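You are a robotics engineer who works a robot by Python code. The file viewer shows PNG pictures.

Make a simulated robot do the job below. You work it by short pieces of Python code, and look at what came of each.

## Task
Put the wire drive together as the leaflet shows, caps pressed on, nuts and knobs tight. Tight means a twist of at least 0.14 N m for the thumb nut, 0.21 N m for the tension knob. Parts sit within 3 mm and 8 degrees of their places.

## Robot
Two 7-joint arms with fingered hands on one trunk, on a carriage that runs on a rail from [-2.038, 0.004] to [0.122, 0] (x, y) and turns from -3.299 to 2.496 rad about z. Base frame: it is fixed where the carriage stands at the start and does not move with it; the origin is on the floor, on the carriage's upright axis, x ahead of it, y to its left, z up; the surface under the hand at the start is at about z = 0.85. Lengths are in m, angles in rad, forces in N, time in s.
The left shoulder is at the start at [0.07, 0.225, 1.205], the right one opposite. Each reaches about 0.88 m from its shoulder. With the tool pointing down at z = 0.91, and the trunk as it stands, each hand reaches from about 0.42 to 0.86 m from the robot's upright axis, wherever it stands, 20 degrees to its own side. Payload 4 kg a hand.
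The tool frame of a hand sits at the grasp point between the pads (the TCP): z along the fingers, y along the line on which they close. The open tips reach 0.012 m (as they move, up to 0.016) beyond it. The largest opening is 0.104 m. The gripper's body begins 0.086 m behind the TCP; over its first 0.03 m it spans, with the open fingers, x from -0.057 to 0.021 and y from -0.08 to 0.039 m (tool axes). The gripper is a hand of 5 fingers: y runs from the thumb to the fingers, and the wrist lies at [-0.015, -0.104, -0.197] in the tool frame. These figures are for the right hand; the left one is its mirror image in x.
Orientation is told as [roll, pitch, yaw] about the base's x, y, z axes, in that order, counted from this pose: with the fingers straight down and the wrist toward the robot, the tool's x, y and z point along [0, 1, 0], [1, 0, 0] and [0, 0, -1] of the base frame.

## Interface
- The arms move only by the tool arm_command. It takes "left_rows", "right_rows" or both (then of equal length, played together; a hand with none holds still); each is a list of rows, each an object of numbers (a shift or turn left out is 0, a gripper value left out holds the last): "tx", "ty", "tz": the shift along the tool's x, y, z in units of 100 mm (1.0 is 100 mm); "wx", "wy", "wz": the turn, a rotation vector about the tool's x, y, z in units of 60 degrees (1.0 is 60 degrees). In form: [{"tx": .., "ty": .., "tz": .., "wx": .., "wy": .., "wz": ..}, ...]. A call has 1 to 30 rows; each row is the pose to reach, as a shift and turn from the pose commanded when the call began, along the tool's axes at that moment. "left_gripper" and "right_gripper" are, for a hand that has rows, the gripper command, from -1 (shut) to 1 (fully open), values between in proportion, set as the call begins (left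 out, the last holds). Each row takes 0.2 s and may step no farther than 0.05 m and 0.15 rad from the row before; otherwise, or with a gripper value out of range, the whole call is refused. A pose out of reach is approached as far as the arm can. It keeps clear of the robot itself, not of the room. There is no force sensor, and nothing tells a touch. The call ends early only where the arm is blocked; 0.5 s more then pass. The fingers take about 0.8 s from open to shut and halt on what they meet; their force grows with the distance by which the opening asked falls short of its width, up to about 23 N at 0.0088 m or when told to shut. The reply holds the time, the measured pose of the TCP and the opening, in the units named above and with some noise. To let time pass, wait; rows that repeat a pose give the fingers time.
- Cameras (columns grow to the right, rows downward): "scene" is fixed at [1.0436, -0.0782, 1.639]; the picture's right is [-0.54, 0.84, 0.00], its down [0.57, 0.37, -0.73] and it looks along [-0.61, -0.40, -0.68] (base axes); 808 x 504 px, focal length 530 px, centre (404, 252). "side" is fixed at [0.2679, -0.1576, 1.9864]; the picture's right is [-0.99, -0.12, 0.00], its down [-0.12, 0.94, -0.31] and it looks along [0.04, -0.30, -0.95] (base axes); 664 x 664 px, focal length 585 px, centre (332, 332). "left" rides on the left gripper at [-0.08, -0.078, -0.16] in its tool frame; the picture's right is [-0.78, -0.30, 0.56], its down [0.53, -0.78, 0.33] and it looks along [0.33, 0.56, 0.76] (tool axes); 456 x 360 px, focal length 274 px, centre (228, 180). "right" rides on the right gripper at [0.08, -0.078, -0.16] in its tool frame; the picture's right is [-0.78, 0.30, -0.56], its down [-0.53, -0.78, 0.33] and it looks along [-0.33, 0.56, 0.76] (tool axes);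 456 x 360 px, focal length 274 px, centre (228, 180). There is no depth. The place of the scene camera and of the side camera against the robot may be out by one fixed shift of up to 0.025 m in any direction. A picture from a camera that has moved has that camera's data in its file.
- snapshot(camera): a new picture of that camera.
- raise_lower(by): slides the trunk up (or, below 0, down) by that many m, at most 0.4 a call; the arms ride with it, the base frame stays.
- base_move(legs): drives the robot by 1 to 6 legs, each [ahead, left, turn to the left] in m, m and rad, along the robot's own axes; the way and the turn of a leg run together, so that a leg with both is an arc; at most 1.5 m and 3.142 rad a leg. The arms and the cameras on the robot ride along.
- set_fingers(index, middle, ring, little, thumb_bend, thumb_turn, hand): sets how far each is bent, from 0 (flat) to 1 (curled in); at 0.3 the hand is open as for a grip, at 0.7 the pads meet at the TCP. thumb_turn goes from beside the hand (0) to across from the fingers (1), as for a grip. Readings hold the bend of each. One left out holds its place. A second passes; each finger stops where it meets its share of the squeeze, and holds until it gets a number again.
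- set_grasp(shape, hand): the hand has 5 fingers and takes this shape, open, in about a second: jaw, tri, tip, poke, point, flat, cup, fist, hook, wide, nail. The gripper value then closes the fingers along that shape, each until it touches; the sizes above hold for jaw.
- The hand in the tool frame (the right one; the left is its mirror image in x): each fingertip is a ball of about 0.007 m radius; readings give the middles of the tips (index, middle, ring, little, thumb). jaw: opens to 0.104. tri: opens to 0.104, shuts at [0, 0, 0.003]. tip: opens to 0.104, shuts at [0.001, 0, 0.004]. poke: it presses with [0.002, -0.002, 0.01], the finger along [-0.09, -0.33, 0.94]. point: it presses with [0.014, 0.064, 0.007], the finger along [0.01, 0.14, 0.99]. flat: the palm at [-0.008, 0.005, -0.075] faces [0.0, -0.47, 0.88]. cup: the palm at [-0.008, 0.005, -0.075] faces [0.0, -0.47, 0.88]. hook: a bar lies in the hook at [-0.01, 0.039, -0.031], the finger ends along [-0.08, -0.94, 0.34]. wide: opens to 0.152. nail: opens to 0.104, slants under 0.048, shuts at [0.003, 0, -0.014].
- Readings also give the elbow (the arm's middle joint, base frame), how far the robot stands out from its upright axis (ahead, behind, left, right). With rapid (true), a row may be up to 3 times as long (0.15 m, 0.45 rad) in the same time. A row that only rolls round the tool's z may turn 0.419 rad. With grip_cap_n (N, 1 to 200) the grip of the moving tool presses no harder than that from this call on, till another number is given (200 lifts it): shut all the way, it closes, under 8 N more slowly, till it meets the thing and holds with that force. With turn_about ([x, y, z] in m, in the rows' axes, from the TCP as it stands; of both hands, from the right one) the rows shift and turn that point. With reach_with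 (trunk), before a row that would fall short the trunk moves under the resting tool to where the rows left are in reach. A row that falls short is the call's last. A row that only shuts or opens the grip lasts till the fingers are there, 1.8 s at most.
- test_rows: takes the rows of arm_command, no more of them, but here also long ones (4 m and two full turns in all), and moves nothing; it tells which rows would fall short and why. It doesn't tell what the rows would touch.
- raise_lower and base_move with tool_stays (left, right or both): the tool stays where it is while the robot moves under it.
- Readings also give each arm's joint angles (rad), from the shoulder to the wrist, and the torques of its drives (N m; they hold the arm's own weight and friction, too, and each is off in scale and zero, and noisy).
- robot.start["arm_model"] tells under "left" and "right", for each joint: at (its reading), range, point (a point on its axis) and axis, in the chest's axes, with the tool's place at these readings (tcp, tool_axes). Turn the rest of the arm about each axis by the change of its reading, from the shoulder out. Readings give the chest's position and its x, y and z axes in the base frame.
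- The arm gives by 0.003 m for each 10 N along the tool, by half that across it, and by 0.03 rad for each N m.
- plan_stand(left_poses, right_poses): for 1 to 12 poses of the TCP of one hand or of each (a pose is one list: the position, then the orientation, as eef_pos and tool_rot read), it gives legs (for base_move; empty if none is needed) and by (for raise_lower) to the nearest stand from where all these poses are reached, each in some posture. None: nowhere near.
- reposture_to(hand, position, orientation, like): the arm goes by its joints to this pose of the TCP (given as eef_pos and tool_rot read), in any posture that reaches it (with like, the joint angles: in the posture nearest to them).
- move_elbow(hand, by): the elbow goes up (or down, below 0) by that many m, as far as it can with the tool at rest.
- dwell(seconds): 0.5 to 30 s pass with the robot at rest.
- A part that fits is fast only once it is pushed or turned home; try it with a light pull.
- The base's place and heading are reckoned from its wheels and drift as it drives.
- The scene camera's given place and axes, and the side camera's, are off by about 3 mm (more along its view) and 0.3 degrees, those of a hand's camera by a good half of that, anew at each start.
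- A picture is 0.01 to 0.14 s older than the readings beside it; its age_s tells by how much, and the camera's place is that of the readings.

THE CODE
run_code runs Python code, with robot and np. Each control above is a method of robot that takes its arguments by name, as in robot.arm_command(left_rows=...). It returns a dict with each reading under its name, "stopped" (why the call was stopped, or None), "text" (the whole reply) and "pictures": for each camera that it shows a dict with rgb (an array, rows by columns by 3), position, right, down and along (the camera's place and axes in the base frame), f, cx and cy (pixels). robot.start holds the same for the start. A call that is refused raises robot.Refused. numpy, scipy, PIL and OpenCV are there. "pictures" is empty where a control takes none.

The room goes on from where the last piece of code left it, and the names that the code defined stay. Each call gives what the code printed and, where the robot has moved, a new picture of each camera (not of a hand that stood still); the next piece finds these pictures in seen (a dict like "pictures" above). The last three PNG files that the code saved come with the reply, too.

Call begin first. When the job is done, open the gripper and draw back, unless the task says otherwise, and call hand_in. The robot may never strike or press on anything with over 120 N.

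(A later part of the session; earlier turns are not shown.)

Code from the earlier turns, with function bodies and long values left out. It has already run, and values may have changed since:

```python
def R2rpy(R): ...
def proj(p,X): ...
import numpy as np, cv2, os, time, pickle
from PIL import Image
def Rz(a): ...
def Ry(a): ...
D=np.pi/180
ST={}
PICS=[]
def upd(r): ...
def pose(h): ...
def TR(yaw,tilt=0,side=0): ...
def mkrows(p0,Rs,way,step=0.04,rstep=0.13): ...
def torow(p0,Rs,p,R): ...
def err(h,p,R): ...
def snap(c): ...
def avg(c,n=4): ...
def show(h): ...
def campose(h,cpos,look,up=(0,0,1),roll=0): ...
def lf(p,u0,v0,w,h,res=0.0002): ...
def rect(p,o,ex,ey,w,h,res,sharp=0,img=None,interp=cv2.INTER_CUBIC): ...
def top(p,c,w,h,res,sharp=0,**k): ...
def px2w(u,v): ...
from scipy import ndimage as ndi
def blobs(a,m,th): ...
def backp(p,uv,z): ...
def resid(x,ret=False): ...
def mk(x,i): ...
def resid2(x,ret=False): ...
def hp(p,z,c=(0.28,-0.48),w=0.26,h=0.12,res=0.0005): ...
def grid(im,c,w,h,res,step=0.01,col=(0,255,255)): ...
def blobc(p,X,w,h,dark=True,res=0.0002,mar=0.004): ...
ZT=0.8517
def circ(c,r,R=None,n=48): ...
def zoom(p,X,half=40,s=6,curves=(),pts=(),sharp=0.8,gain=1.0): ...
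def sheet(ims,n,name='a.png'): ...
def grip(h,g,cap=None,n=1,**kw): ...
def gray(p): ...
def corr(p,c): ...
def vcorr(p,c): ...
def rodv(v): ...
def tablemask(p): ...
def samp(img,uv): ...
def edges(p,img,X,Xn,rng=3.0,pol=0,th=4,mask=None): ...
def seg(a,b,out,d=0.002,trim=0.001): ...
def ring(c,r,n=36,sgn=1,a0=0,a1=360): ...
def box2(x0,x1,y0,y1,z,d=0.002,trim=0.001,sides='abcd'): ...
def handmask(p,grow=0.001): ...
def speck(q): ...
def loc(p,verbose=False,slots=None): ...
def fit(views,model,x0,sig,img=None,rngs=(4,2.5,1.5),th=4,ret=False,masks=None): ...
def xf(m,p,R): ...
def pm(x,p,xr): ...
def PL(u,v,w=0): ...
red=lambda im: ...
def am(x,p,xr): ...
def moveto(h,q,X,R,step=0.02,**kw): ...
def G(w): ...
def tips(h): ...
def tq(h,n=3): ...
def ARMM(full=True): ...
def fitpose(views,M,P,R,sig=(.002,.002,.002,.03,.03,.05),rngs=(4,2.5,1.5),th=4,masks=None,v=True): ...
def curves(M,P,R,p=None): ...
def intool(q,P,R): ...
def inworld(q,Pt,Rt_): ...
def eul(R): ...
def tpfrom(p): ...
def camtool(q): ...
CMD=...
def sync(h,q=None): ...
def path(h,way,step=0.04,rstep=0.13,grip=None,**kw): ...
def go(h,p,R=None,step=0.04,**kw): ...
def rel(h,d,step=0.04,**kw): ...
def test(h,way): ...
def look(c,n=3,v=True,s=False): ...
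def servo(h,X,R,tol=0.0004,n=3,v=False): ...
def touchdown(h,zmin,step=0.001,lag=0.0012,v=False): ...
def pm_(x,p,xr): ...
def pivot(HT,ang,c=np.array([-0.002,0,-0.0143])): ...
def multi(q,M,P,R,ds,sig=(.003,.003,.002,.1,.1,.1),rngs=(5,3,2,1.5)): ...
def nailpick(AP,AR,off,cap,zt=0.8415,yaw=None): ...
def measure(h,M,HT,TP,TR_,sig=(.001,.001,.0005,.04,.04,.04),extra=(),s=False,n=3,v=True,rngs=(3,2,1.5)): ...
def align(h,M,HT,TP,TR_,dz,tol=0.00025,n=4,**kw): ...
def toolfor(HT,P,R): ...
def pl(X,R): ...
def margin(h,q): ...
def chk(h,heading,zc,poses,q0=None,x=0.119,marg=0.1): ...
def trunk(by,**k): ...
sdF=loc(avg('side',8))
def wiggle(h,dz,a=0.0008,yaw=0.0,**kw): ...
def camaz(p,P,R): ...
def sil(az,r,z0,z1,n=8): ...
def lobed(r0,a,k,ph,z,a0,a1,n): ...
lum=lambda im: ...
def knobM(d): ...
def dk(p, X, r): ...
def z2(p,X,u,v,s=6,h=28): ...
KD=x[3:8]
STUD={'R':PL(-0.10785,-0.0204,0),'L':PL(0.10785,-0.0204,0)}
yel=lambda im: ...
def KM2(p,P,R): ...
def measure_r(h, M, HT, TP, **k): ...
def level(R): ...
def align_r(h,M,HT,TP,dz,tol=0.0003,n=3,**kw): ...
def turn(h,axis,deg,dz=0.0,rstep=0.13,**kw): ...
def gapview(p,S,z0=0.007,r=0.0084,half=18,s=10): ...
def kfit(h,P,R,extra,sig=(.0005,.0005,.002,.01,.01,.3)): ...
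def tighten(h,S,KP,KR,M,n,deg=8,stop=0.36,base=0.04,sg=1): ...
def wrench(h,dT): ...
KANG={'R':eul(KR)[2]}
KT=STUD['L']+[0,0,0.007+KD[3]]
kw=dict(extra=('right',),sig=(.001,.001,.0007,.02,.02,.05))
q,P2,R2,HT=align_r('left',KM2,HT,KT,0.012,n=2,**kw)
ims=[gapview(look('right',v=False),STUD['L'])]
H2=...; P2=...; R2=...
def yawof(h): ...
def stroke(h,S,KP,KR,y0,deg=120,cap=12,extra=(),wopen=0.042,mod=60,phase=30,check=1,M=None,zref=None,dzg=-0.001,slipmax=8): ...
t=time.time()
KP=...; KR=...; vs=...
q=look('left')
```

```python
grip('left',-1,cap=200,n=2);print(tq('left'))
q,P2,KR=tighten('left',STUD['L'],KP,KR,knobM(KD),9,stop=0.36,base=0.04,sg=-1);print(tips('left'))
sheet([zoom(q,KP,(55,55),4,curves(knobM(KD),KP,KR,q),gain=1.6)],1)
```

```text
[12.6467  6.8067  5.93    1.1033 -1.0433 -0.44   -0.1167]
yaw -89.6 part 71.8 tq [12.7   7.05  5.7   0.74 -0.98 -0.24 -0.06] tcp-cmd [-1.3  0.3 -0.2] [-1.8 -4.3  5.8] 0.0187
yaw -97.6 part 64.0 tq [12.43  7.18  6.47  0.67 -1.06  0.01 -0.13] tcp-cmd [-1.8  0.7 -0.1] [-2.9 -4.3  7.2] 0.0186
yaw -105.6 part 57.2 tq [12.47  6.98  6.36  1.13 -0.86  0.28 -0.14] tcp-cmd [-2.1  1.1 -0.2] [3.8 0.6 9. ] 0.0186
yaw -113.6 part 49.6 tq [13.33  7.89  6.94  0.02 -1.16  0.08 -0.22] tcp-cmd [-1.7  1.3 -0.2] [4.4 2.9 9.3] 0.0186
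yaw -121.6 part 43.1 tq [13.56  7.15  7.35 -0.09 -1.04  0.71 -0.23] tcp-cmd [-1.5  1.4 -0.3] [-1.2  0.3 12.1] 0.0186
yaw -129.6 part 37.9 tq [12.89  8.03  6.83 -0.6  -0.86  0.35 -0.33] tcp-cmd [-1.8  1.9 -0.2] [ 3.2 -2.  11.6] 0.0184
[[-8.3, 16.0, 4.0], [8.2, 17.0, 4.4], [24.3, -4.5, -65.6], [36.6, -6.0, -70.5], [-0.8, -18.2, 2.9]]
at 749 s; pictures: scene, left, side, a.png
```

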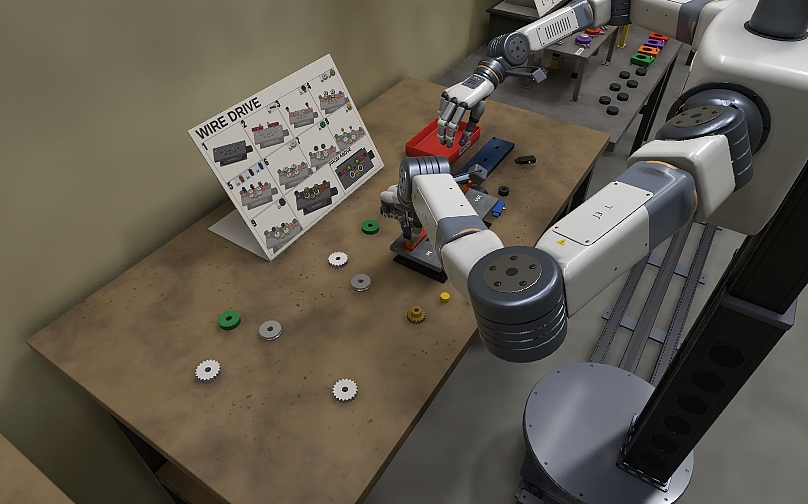

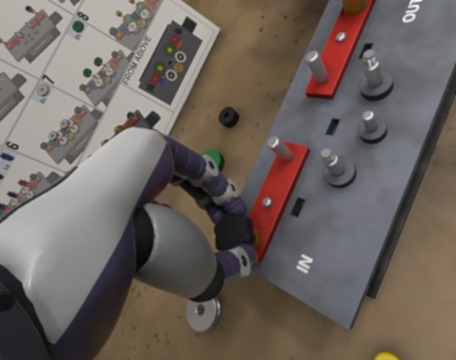

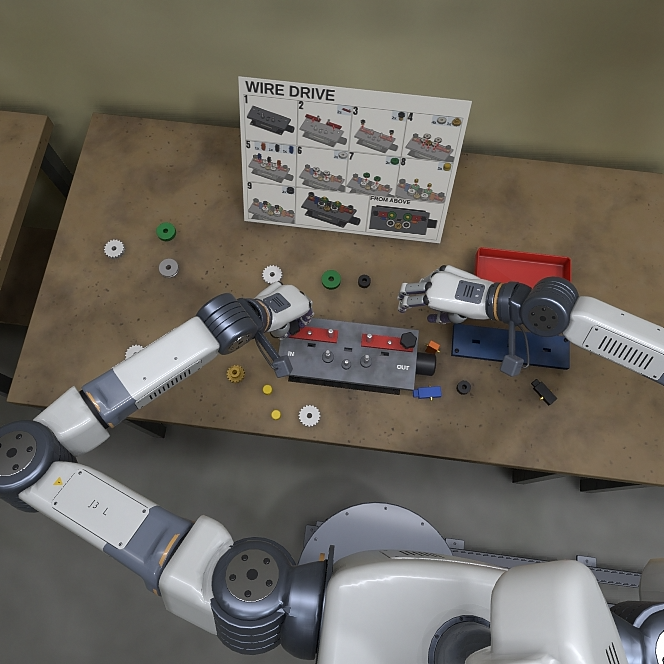

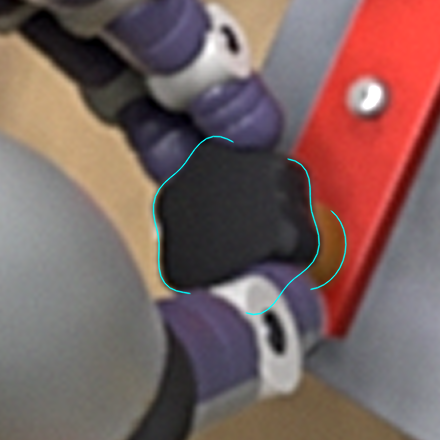

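```python
q,P2,KR=tighten('left',STUD['L'],KP,KR,knobM(KD),2,stop=0.42,base=0.04,sg=-1)
T1=tq('left',6);grip('left',G(0.042),n=3);T0=tq('left',6);print('loaded',T1,'free',T0,wrench('left',T1-T0))
q=look('left',s=True);P,KR=fitpose(q,knobM(KD),KP,KR,sig=(.0005,.0005,.0005,.01,.01,.15));KANG['L']=eul(KR)[2];print(KANG)
rel('left',[0,0,0.06],0.015);go('left',(0.50,-0.45,1.0),TR(-100))
q=look('left',s=True)
# part survey
c=(0.55,-0.50,ZT+0.009)
Image.fromarray(grid(top(sdF,c,0.56,0.46,0.0005),c,0.56,0.46,0.0005,0.01)).save('a.png')
```

```text
yaw -137.6 part 30.9 tq [13.69  6.88  7.57 -0.75 -0.88  0.86 -0.38] tcp-cmd [-1.3  2.1 -0.4] [ 4.5 -0.3 14.1] 0.0183
yaw -145.6 part 23.8 tq [13.87  6.87  7.61 -0.45 -0.62  0.86 -0.38] tcp-cmd [-0.9  2.4 -0.6] [ 0.  -3.8 10.6] 0.0189
loaded [13.985   6.7133  7.1233 -0.1617 -0.5983  0.925  -0.36  ] free [12.6733  5.4483  6.2483  1.5017  0.315   0.5083  0.055 ] (array([ 2.5473, -4.302 , -0.2826]), array([-0.014 , -0.0015, -0.2902]))
look left (22, 109) TCP [ 379.5 -491.1  951.1] -cmd mm [ 0.1  0.5 -0.5] mrad [-1.3 -5.1  1.7] w 0.0427
 fit n 55 med px 0.13 d mm [-0.25 -0.18 -0.52] deg [ 0.5 -0.7  0. ] sd [0.09 0.19 0.28] [0.2 0.3 0.6]
{'R': np.float64(-38.1), 'L': np.float64(23.9)}
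look left (20, 48) TCP [ 499.  -450.8 1001.9] -cmd mm [-1.  -0.8  1.9] mrad [-1.3  3.1  2.5] w 0.0427
at 765 s; pictures: scene, left, side, a.png
```

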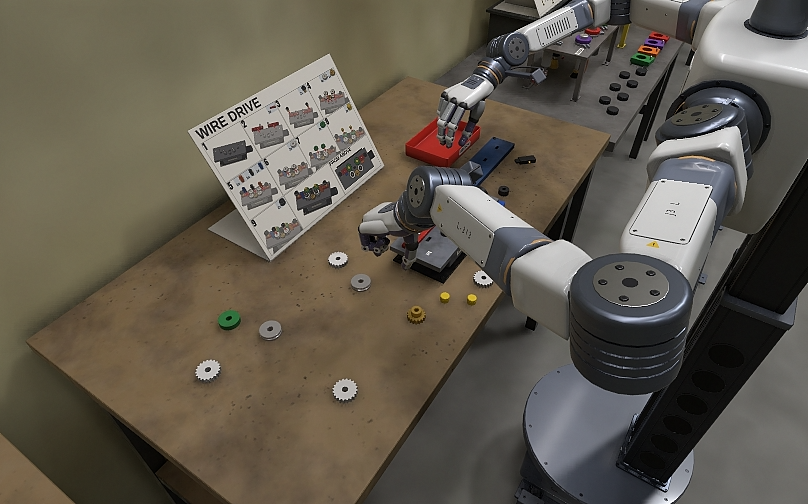

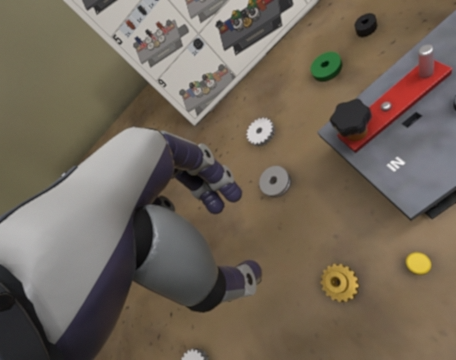

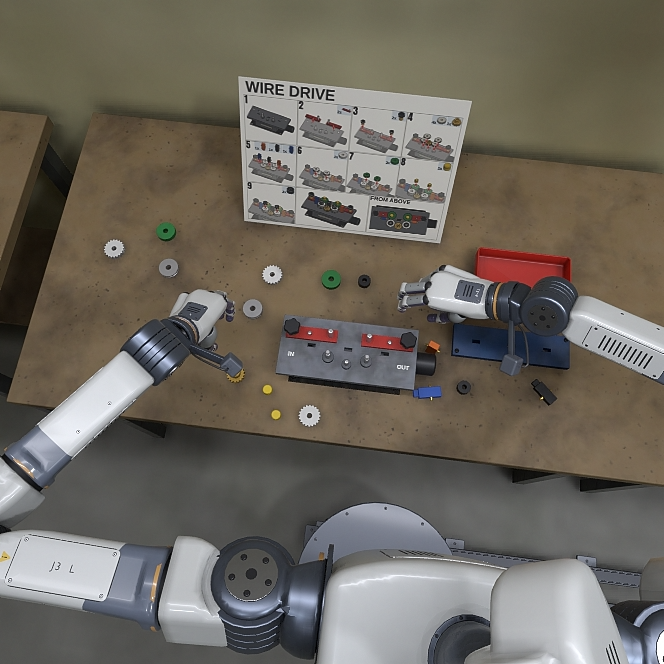

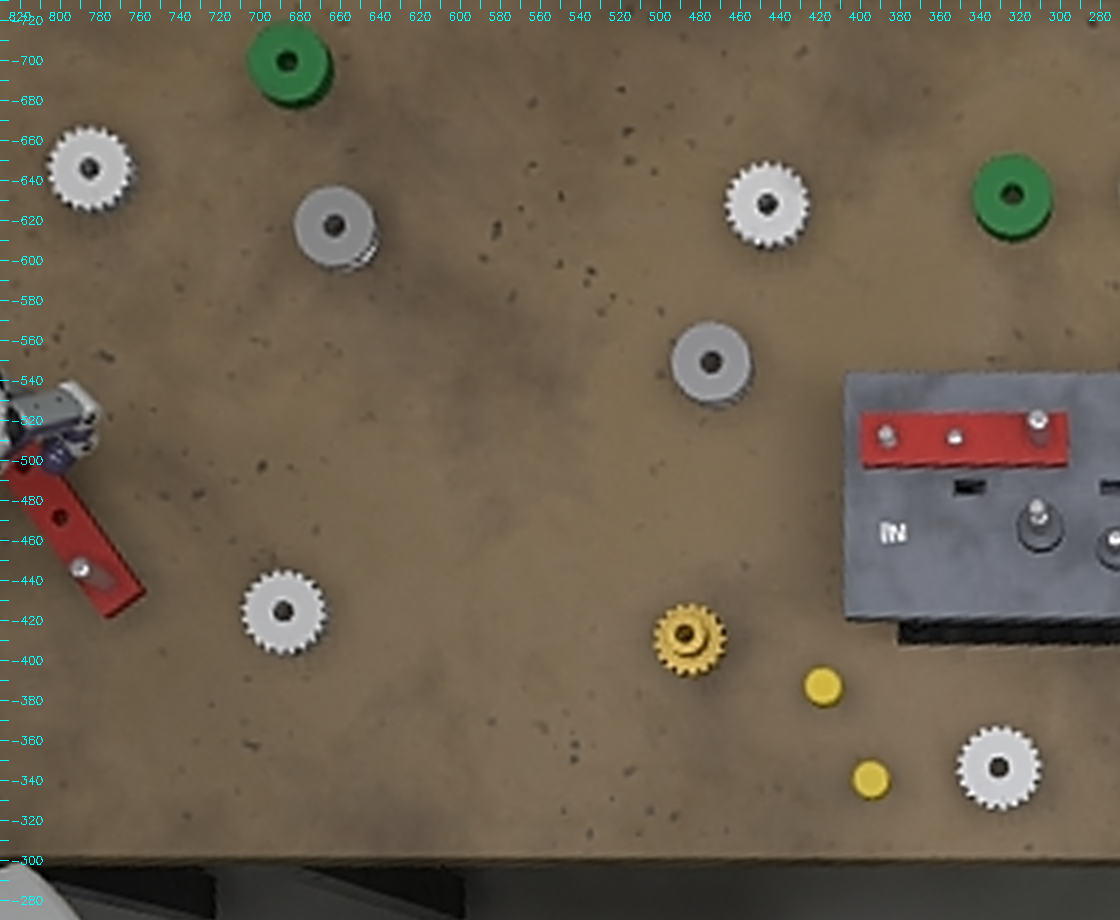

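```python
y=KANG['L']-30-120+8;X=np.array([*STUD['L'][:2],KP[2]-0.0012])
path('left',[(X+[0,0,0.05],TR(y)),(X+[0,0,0.01],TR(y),0.012)]);servo('left',X,TR(y),n=2)
T0=tq('left',5);grip('left',-1,cap=200,n=3)
KR=Rz(KANG['L']*D);last=KANG['L']
turn('left',STUD['L'],-12)
for i in range(5):
    q,P2,KR=tighten('left',STUD['L'],KP,KR,knobM(KD),1,deg=8,stop=9);T1=np.mean([tq('left',3)],0);print('    twist',np.round(wrench('left',T1-T0)[1][2],3),np.round(wrench('left',T1-T0)[0],1))
    a=eul(KR)[2]
    if (i>0 and last-a<3) or wrench('left',T1-T0)[1][2]<-0.42:break
    last=a
T1=tq('left',5);grip('left',G(0.042),n=3);T0=tq('left',5);print(wrench('left',T1-T0))
q=look('left',s=True);P,KR=fitpose(q,knobM(KD),KP,KR,sig=(.0005,.0005,.0005,.01,.01,.15));KANG['L']=eul(KR)[2];print(KANG)
rel('left',[0,0,0.06],0.015);go('left',(0.50,-0.45,1.0),TR(-100))
```

```text
servo left left over mm [ 0.28 -0.15  0.5 ] (20, 115)
yaw -137.7 part 16.4 tq [11.49  5.46  5.25  3.07  0.38  0.12 -0.13] tcp-cmd [ 0.9 -1.7 -0.2] [-6.5  0.9 10.6] 0.0196
    twist -0.388 [0.3 3.9 1.4]
yaw -145.7 part 5.7 tq [11.73  5.5   5.12  2.23  0.42 -0.3  -0.19] tcp-cmd [ 0.3 -1.3 -0.2] [-7.1 -1.9 14.2] 0.0195
    twist -0.431 [0.9 3.3 1.4]
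(array([ 1.9139,  1.4089, -0.5674]), array([ 0.0047, -0.0084, -0.3062]))
look left (22, 112) TCP [ 380.3 -492.1  951.3] -cmd mm [ 0.9 -0.8  0. ] mrad [-5.8 -3.5 -3.4] w 0.0432
 fit n 60 med px 0.12 d mm [-0.27 -0.08 -0.27] deg [ 0.4 -0.1  1.1] sd [0.09 0.18 0.27] [0.2 0.2 0.5]
{'R': np.float64(-38.1), 'L': np.float64(6.7)}
at 791 s; pictures: scene, side
```

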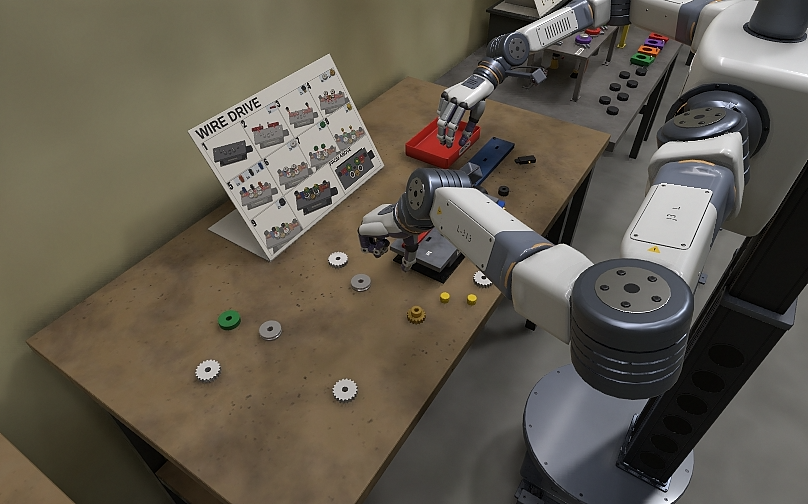

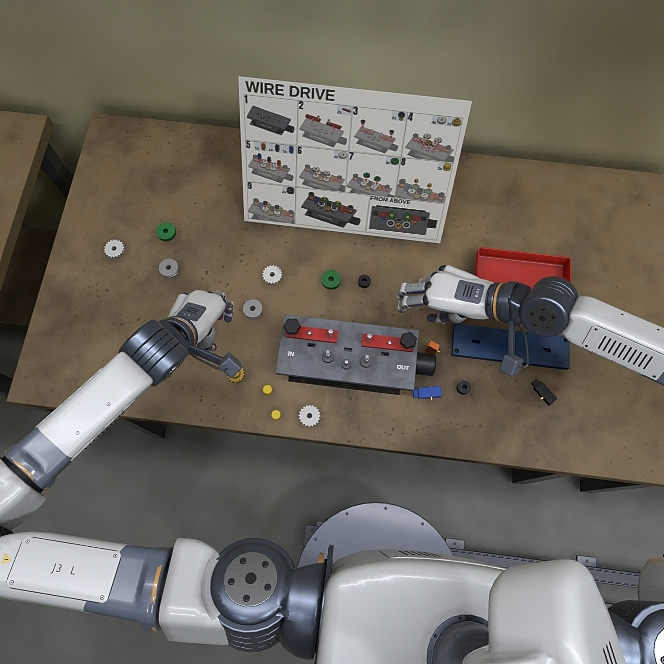

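```python
LOC={}
def L(i):
    if i not in LOC: LOC[i]=loc(PICS[i])
    return LOC[i]
def best_views(X,n=6,maxid=None,cams=('left','right'),mind=0.04):
    out=[]
    for p in PICS[:maxid]:
        if p['cam'] not in cams: continue
        d=np.asarray(X)-p['position']
        if d@p['along']<0.05:continue
        uv=proj(p,X);rr=0.025*274/(d@p['along'])
        if not(rr<uv[0]<456-rr and rr<uv[1]<360-rr):continue
        if p['cam']=='left' and uv[0]<265+rr and uv[1]>110-rr:continue
        if p['cam']=='right' and uv[0]>190-rr and uv[1]>110-rr:continue
        out.append((np.linalg.norm(d),p['id'],d/np.linalg.norm(d)))
    out.sort(key=lambda a:a[0]);sel=[]
    for o in out:
        if all(np.linalg.norm(o[2]-s[2])>0.2 for s in sel):sel.append(o)
        if len(sel)==n:break
    return [L(s[1]) for s in sel]
GP={'D':np.array([0.3305,-0.3465,ZT+0.008]),'B':np.array([0.6885,-0.4248,ZT+0.008]),'C':np.array([0.4463,-0.628,ZT+0.008]),'A':np.array([0.7853,-0.646,ZT+0.008])}
PINP=np.array([0.4852,-0.4105,ZT+0.008])
gv={k:best_views(GP[k],4) for k in 'DBC'};pv=best_views(PINP,4)
sheet([zoom(p,GP['D'],38,4) for p in gv['D']]+[zoom(p,GP['B'],38,4) for p in gv['B']]+[zoom(p,PINP,45,3.38) for p in pv],4)
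```

```text
at 791 s; pictures: a.png
```

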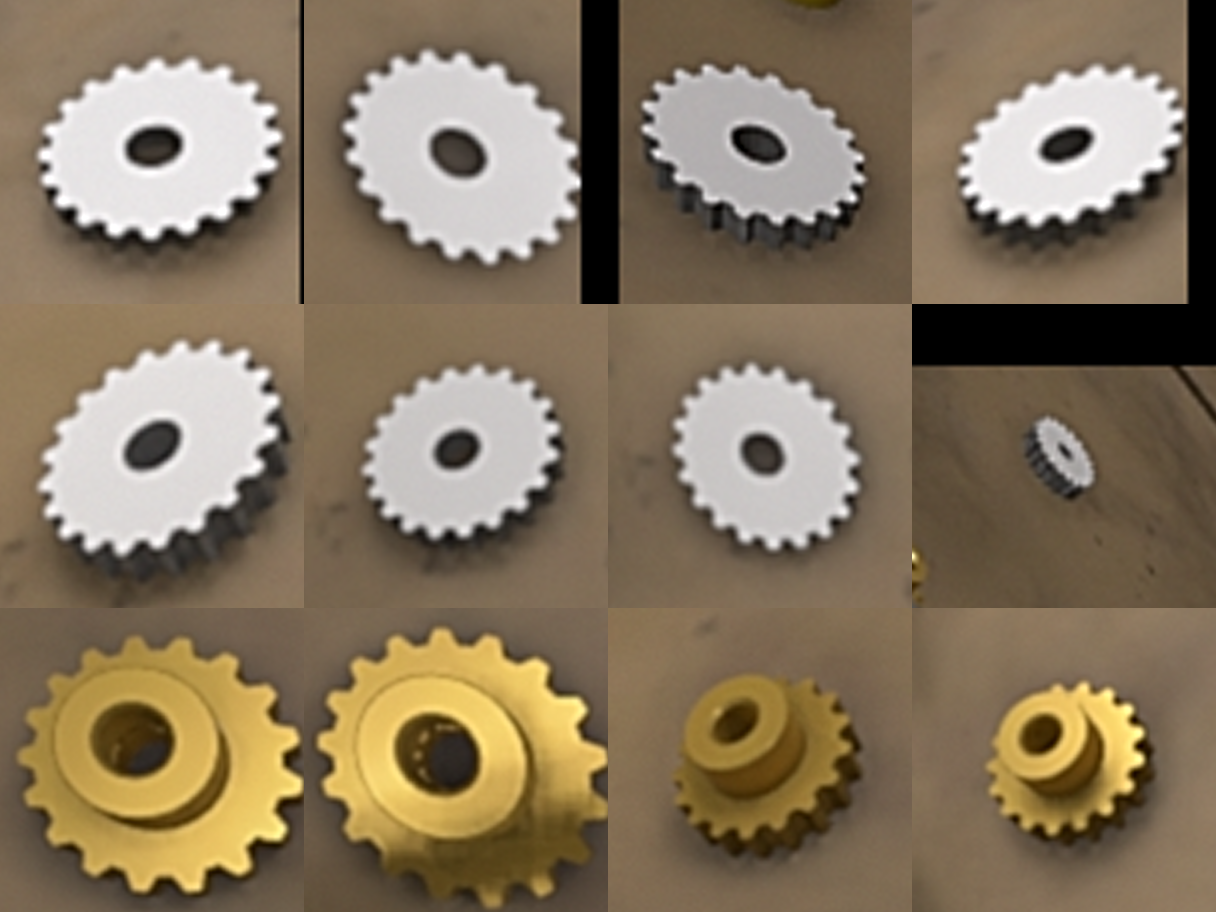

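```python
lib=r'''
def teeth(p,P,r,N=None,ch=lambda im:im[...,2],mask=None):
    a=np.linspace(0,2*np.pi,720,endpoint=False);img=ch(p['rgb'].astype(np.float32));v=0
    for rr in(r-0.0004,r,r+0.0004):
        uv=proj(p,P+np.stack([rr*np.cos(a),rr*np.sin(a),0*a],1));v=v+samp(img,uv)
    w=np.ones(720) if mask is None else (samp(mask.astype(np.float32),uv)<0.2)*1.
    w*=(uv[:,0]>2)&(uv[:,0]<p['rgb'].shape[1]-2)&(uv[:,1]>2)&(uv[:,1]<p['rgb'].shape[0]-2)
    v=v-ndi.gaussian_filter1d(v*w,20,mode='wrap')/(ndi.gaussian_filter1d(w,20,mode='wrap')+1e-6)
    f=lambda n:(v*w*np.exp(1j*n*a)).sum()/max(w.sum(),1)
    if N is None: N=12+int(np.argmax([abs(f(n)) for n in range(12,30)]))
    return N,np.angle(f(N))/N/D,abs(f(N))
'''
open('lib12.py','w').write(lib);exec(lib)
blu=lambda im:im[...,2]
GD={}
for k in 'DBC':
    x=fit(gv[k],lambda x,p,xr:[(ring(x[:3],x[3],24),-1,blu)],[*GP[k],0.005],[.003,.003,.003,.001],rngs=(5,3,1.5));GP[k]=x[:3]
    print(k,np.round(x*1e3,2),'h',round((x[2]-ZT)*1e3,2),[np.round(teeth(p,x[:3],0.0205),1).tolist() for p in gv[k][:3]])
N=20
ph=teeth(gv['D'][0],GP['D'],0.0205,N)[1]
x=fit(gv['D'],lambda x,p,xr:[(xf(lobed(x[0],x[1],N,x[2],0,0,360,240),GP['D'],np.eye(3)),1,blu)],[0.0205,0.001,ph*D],[.002,.001,.05],rngs=(2,1.5));print(x*1e3,fit.info['med']);GO=x
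xh=fit(pv,lambda x,p,xr:[(ring(x[:3],x[3],24),-1,lambda im:im[...,0])],[PINP[0],PINP[1],ZT+0.02,0.0047],[.003,.003,.003,.001],rngs=(6,4,2,1.5));print('pinion bore',xh*1e3,(xh[2]-ZT)*1e3)
print([np.round(teeth(p,np.array([xh[0],xh[1],ZT+0.008]),0.0175,ch=lambda im:im[...,0]),1).tolist() for p in pv])
c=np.array([xh[0],xh[1],GP['D'][2]])
sheet([grid(top(gv['D'][1],GP['D'],0.05,0.05,0.0001,1),GP['D'],0.05,0.05,0.0001,0.005),grid(top(pv[1],c,0.05,0.05,0.0001,1),c,0.05,0.05,0.0001,0.005),grid(top(pv[1],xh[:3],0.05,0.05,0.0001,1),c,0.05,0.05,0.0001,0.005)],3)
```

```text
D [ 330.56 -346.16  861.85    4.85] h 10.15 [[20.0, 5.5, 86.2], [20.0, 5.4, 78.8], [20.0, 5.4, 67.8]]
B [ 687.95 -424.09  861.72    4.83] h 10.02 [[20.0, -6.6, 79.5], [20.0, -6.7, 65.5], [20.0, -6.5, 65.6]]
C [ 446.35 -627.74  861.74    4.78] h 10.04 [[20.0, 2.3, 84.1], [20.0, 2.3, 31.6], [20.0, 2.3, 37.0]]
[19.9437  1.045  95.4781] 0.08742826160059287
pinion bore [ 485.3794 -410.3493  874.1469    4.9036] 22.446928707326453
[[17.0, -10.4, 67.2], [17.0, -10.2, 73.4], [16.0, 7.2, 17.0], [16.0, 10.1, 39.8]]
at 791 s; pictures: a.png
```

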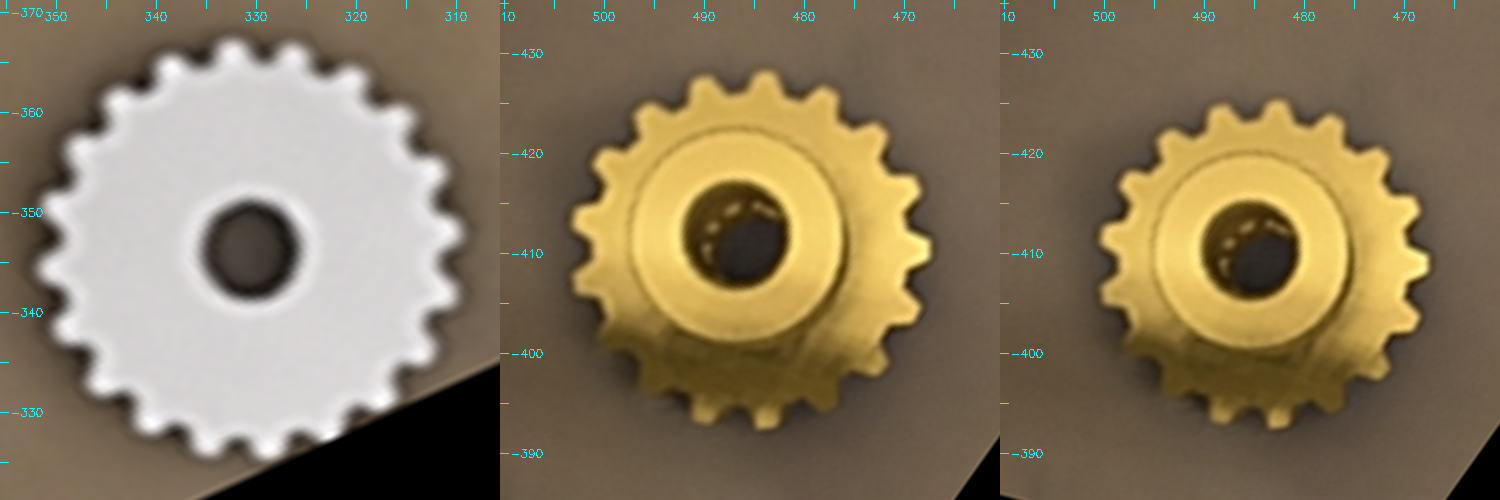

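```python
lib=r'''
blu=lambda im:im[...,2]
GM=[(ring((0,0,0),0.00483,20),-1,blu),(lobed(0.01994,0.00105,20,0,0,0,360,160),1,blu)]
def gearfit(q,P,sig=(.003,.003,.0002)):
    x=fit(q,lambda x,p,xr:[(ring(x[:3],0.00483,24),-1,blu)],P,sig,rngs=(5,3,1.5));ph=teeth(q,x,0.0203,20,mask=handmask(q,0.002))[1]
    return fitpose(q,GM,x,Rz(ph*D),sig=(*sig,.003,.003,.03),rngs=(1.5,1.2),v=False)
def meshphase(C1,ph1,N1,C2,N2):
    a=np.arctan2(C2[1]-C1[1],C2[0]-C1[0])/D;f1=(a-ph1)*N1/360
    return (a+180-(0.5-f1)*360/N2)%(360/N2)
def near(a,target,mod): return a+mod*np.round((target-a)/mod)
ZTRI={'left':0.8625,'right':0.8632}
def pick(h,M,P,R,yaw,z,wopen,cap,refit=None,up=0.08,dy=0.0,lift=0.02):
    Rg=TR(yaw);Xg=np.array([P[0],P[1],z])-Rg@[0,dy,0]
    go(h,Xg+[0,0,up],Rg,grip=G(wopen));go(h,Xg+[0,0,0.03],Rg,0.015)
    q=look(h,2,False,True)
    if refit: P,R=refit(q,P);Xg=np.array([P[0],P[1],z])-Rg@[0,dy,0]
    go(h,Xg+[0,0,0.004],Rg,0.01);q=look(h,2,False,True);go(h,Xg,Rg,0.004);q=look(h,2,True)
    e=Xg-camtool(q)[0]
    if np.abs(e).max()>0.0008: rel(h,np.clip(e,-.002,.002));q=look(h,2,True)
    grip(h,-1,cap=6,n=3);grip(h,-1,cap=cap,n=2);print([tips(h)[i] for i in(0,1,4)],ST[h+'_gripper_width'])
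    qg=look(h,3,False);P1,R1=fitpose(qg,M,P,R,sig=(.002,.002,.0002,.01,.01,.06),rngs=(4,2,1.3));HT=intool(qg,P1,R1)
    rel(h,[0,0,lift],0.005)
    q,P2,R2,HT=measure_r(h,M,HT,P1,sig=(.001,.001,.0004,.03,.03,.04),s=True,rngs=(2.5,1.5,1.2))
    return q,P2,R2,HT
'''
open('lib13.py','w').write(lib);exec(lib)
SH={'FL':PL(0.0359,0.0203),'FR':PL(-0.036,0.0203),'P':PL(0.0002,0.0307),'RL':PL(0.0359,-0.0205),'RR':PL(-0.036,-0.0204)}
PH={'P':0.0};PH['FL']=meshphase(SH['P'],0,17,SH['FL'],20);PH['FR']=meshphase(SH['P'],0,17,SH['FR'],20);print(PH)
phD=5.4;yaw=near(-45-PH['FR']+phD,-88,18);print(yaw)
go('left',(0.60,-0.45,1.03),TR(-110))
X=np.array([*GP['D'][:2],ZTRI['right']])
way=[((0.2,-0.40,1.03),TR(-60)),(X+[0,0,0.13],TR(yaw)),(X,TR(yaw)),(X+[0,0,0.13],TR(yaw)),(SH['FR']+[0,0,0.07],TR(-45)),(SH['FR']+[0,0,0.018],TR(-45))]
print(test('right',way).split('\n')[0])
```

```text
{'P': 0.0, 'FL': np.float64(14.709433992566545), 'FR': np.float64(11.410215215289412)}
-87.0102152152894
every row is in reach
at 792 s; pictures: scene, left, side
```

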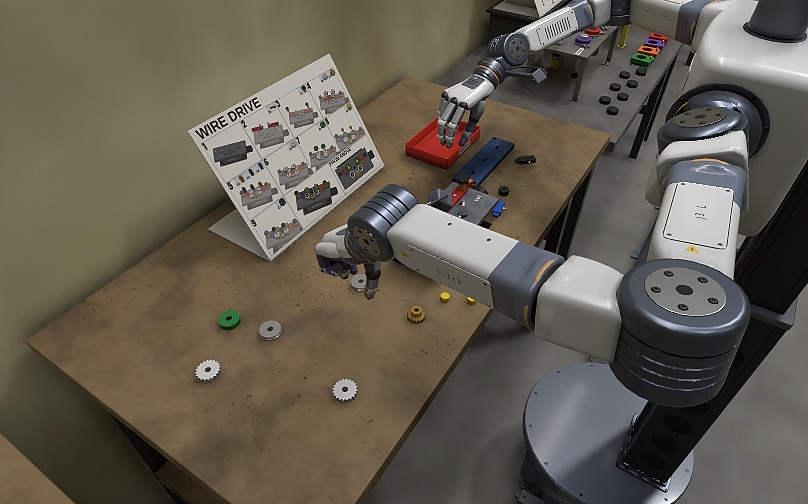

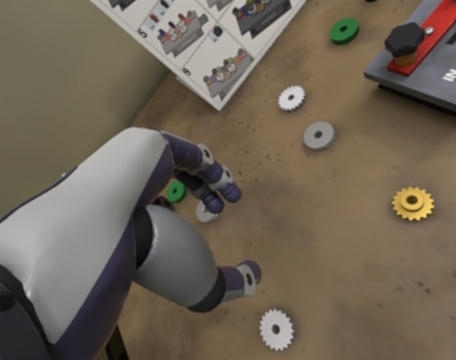

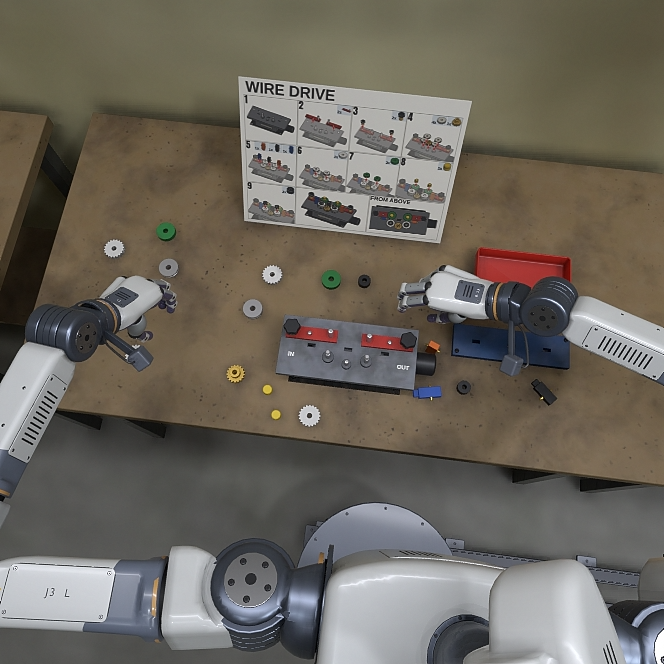

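```python
sync('right',look('right',v=False));path('right',way[:2],grip=G(0.054));show('right')
HOLD='right'
q,P2,R2,HT=pick('right',GM,GP['D'],Rz(phD*D),yaw,ZTRI['right'],0.054,12,refit=gearfit)
sheet([zoom(q,P2,(60,60),4,curves(GM,P2,R2))],1)
```

```text
right [ 0.3303 -0.3455  0.9925] [  0.1  -0.3 -86.9] w 0.054 q [1.398, -0.33, -1.665, 1.747, 0.805, -1.833, 1.951] elbow [0.0212, -0.3797, 1.1937]
look right (6, 45) TCP [ 330.9 -345.7  863.9] -cmd mm [0.5 0.4 0.7] mrad [-3.8 -0.5  1.3] w 0.0538
[[9.0, 22.2, 4.3], [-9.3, 22.0, 4.6], [0.6, -26.2, 3.2]] 0.0308
 fit n 79 med px 0.12 d mm [ 0.2   0.06 -0.05] deg [ 0.1 -0.1 -0.1] sd [0.08 0.11 0.19] [0.3 0.3 0.2]
part-target mm [ 0.67  0.23 20.48] tilt [0.9 1. ] turn 3.7 | in tool [ 0.7 -0.2  2.6] | tcp-cmd [0. 0. 0.] n 11 med 0.18 (5, 48)
at 804 s; pictures: scene, right, side, a.png
```

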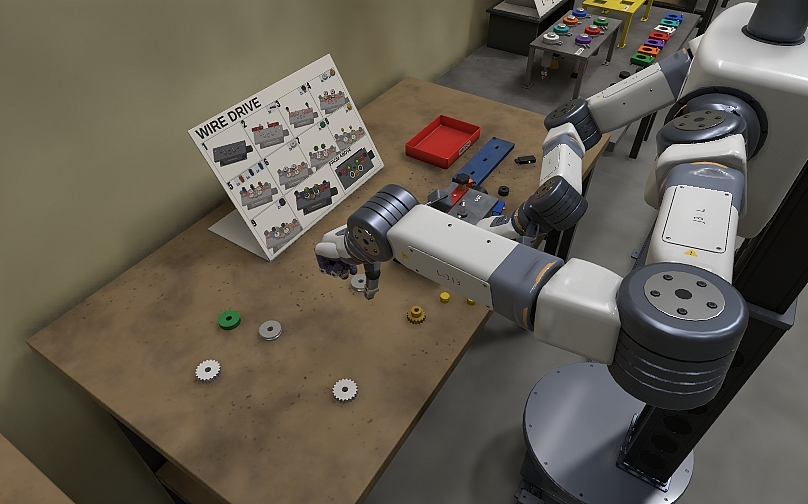

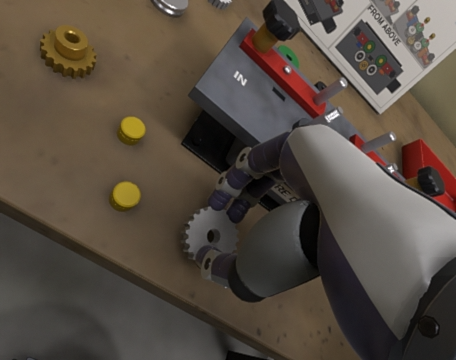

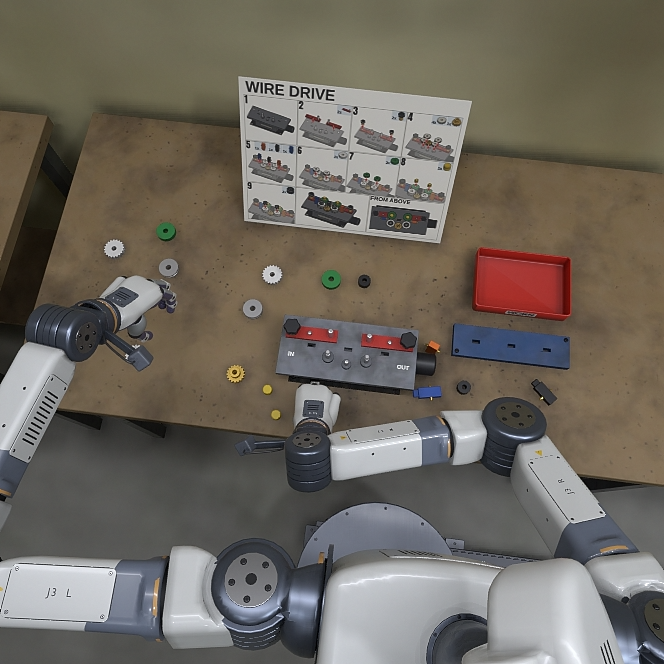

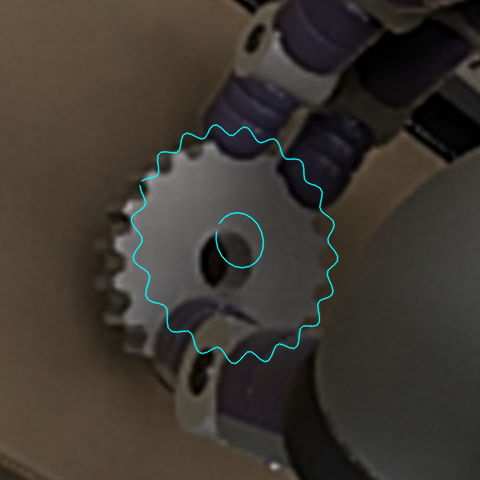

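```python
print(tips('right'),ST['right_gripper_width'])
q=look('right')
P3,R3=multi(q,GM,P2,level(R2),[(dx,dy,dz,tx,0,tz) for dx,dy,dz in[(0,0.002,-0.004),(0,0.003,-0.006),(0,0,-0.006)] for tx in(0,-10,-20) for tz in(0,6,12)],sig=(.003,.003,.003,.2,.1,.1),rngs=(3,2,1.3))
print(intool(q,P3,R3)[0],R3[:2,2]/D)
sheet([zoom(q,P2,(60,60),5,curves(GM,P3,R3),gain=1.6),zoom(q,P2,(60,60),5,gain=1.6)],2)
```

```text
[[9.6, 19.4, 2.5], [-9.3, 18.3, 3.2], [-25.2, -3.8, -66.3], [-37.1, -5.1, -69.7], [0.8, -20.3, 3.1]] 0.0255
look right (5, 50) TCP [ 330.6 -346.1  884.7] -cmd mm [ 0. -0. -0.] mrad [-0.1 -0.3  0.1] w 0.0255
multi n 71 med 0.14 [ 0.3306 -0.3428  0.8783] [-11.3  -0.4   4.3]
[ 0.0002 -0.0033  0.0064] [-1.1843 11.1394]
at 804 s; pictures: a.png
```

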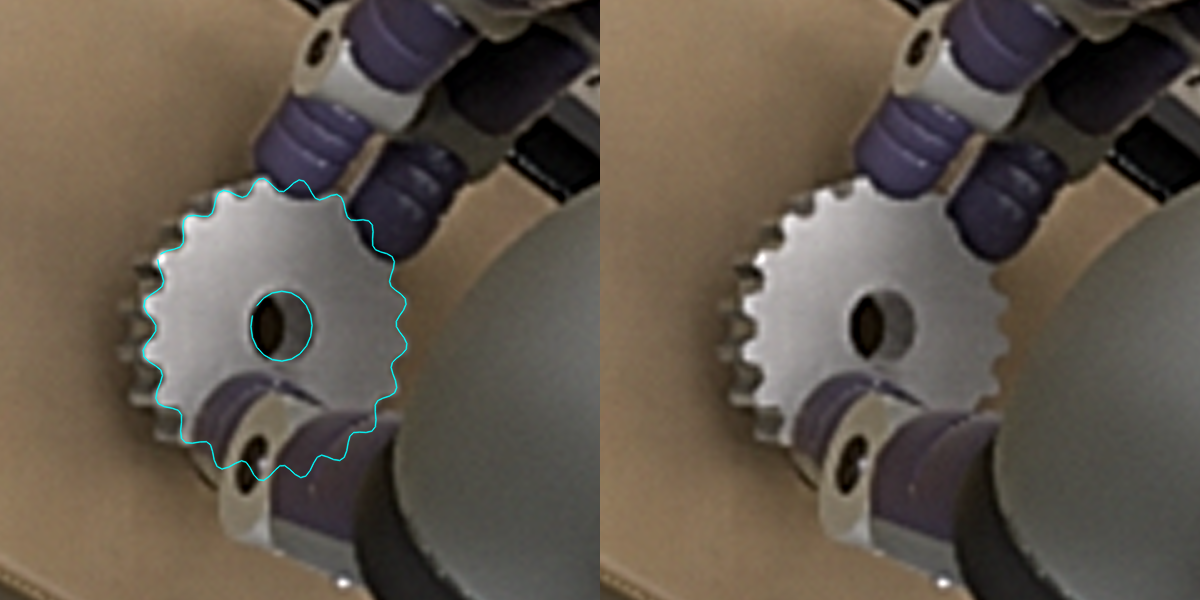

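```python
go('left',(0.56,-0.36,0.96),TR(-175,-10),0.03);ql=look('left',s=True);show('left')
sheet([zoom(q,P2,(60,60),4,curves(GM,GP['D'],Rz(phD*D)),gain=1.6),zoom(ql,P3,(30,30),8,curves(GM,P3,R3)+[(c,1) for c in curves(GM,GP['D'],Rz(phD*D))],gain=1.4),zoom(ql,P3,(30,30),8,gain=1.4)],3)
```

```text
look left (17, 15) TCP [ 559.8 -359.6  960.8] -cmd mm [-0.2  0.4  0.8] mrad [-1.9  2.7 -3.2] w 0.0432
left [ 0.5595 -0.359   0.9599] [   0.1  -10.2 -175.1] w 0.0432 q [1.171, 1.656, -1.548, 1.67, 2.449, -1.243, -1.791] elbow [0.6819, -0.0624, 1.2533]
at 806 s; pictures: scene, left, side, a.png
```

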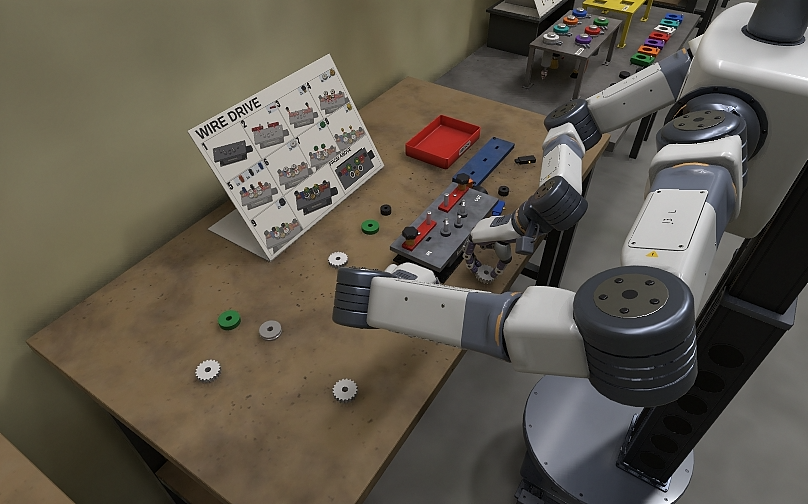

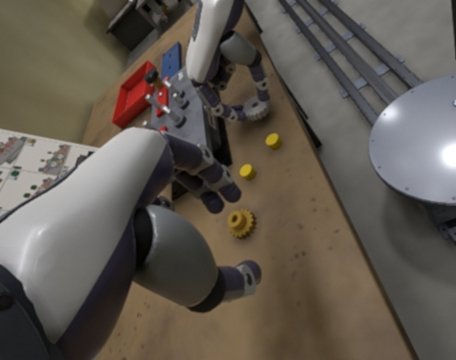

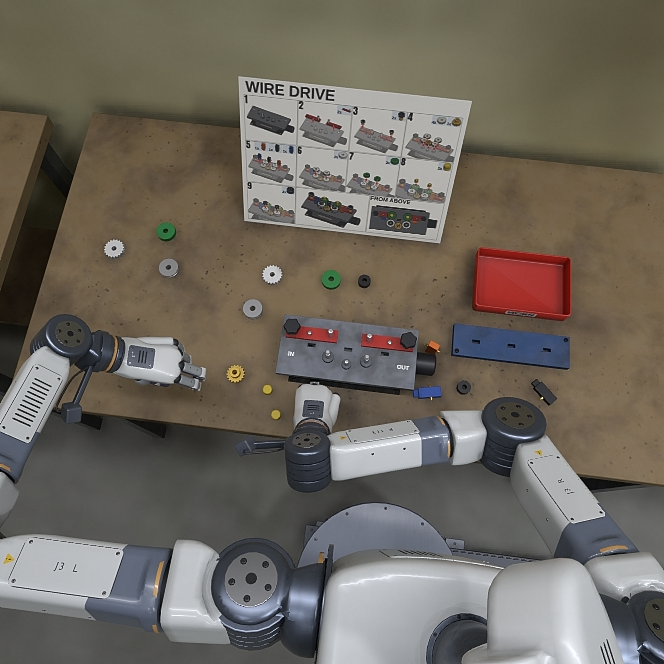

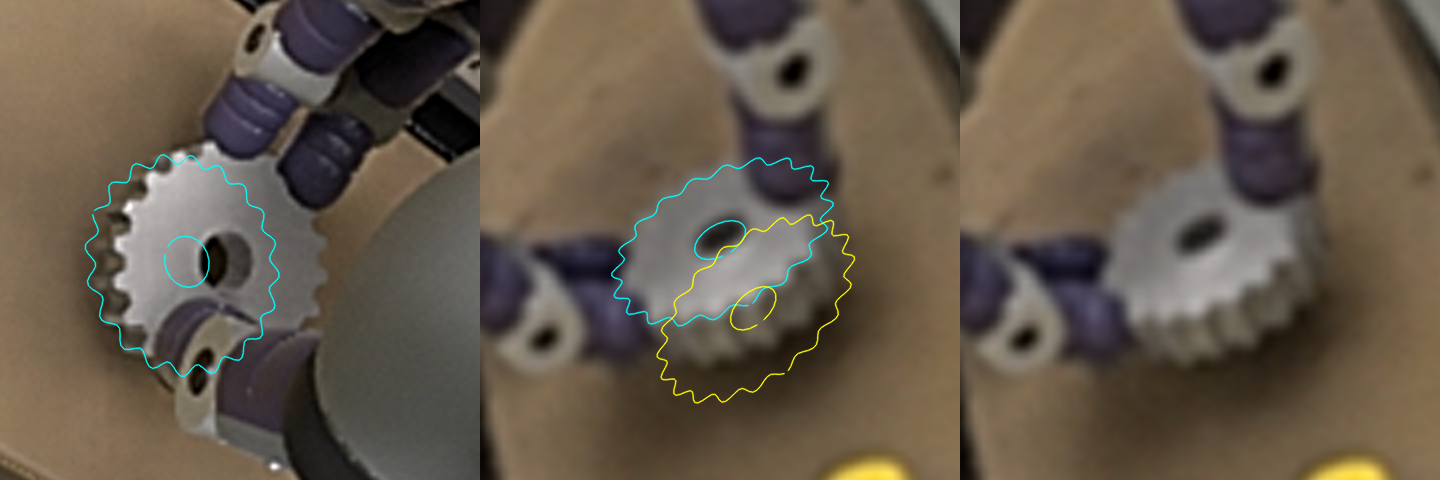

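```python
rel('right',[0,0,-0.0125],0.004);grip('right',G(0.04),cap=6,n=1);grip('right',G(0.056),n=2);rel('right',[0,0,0.01],0.005)
q=look('right',s=True);P1,R1=gearfit(q,GP['D']+[0,0.003,0]);print(P1,eul(R1))
yaw=near(-45-PH['FR']+eul(R1)[2],-88,18);Rg=TR(yaw)
go('right',[P1[0],P1[1],0.868],Rg,0.005);servo('right',[P1[0],P1[1],0.8655],Rg,n=1)
q=touchdown('right',0.858,0.001,0.0012,v=True);print(tips('right'))
ql=look('left');sheet([zoom(q,P1,(60,60),4,curves(GM,P1,R1),gain=1.6),zoom(ql,P1,(30,30),8,gain=1.4)],2)
```

```text
look right (4, 47) TCP [ 331.6 -346.2  882.5] -cmd mm [ 1.1 -0.1  0.3] mrad [-2.2 -1.3 -0.8] w 0.0562
[ 0.3316 -0.3441  0.8616] [ 0.2 -0.2  4. ]
servo right left over mm [ 0.45 -0.23 -0.25] (4, 57)
look right (5, 61) TCP [ 331.2 -344.4  864.3] -cmd mm [ 0.1 -0.6 -0.5] mrad [-0.  -0.2 -0.7] w 0.0563
look right (3, 63) TCP [ 331.1 -345.   862.3] -cmd mm [ 0.  -1.1 -1.5] mrad [ 0.3  2.7 -0.3] w 0.0563
look right (3, 63) TCP [ 331.3 -344.9  862.2] -cmd mm [ 0.2 -1.1 -0.6] mrad [-0.1  2.7 -0.6] w 0.0563
look right (2, 62) TCP [ 331.5 -344.8  861.8] -cmd mm [ 0.4 -0.9  0.1] mrad [-0.2  0.9  0.8] w 0.0563
look right (3, 63) TCP [ 331.5 -344.7  861.7] -cmd mm [ 0.4 -0.9  1. ] mrad [1.2 0.6 0. ] w 0.0563
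look right (5, 65) TCP [ 332.3 -343.9  862.2] -cmd mm [ 1.2 -0.1  2.4] mrad [ 2.  -1.7 -1.5] w 0.0563
touch at 0.8622 cmd 0.8598
[[8.0, 35.4, 3.8], [-8.9, 34.8, 3.4], [-25.0, -7.7, -55.5], [-37.7, -7.3, -62.2], [-0.6, -36.3, 1.8]]
look left (18, 8) TCP [ 559.1 -358.7  960.3] -cmd mm [-0.7  0.9 -0.5] mrad [ 0.4 -0.1  3.5] w 0.0432
at 814 s; pictures: scene, right, side, a.png
```

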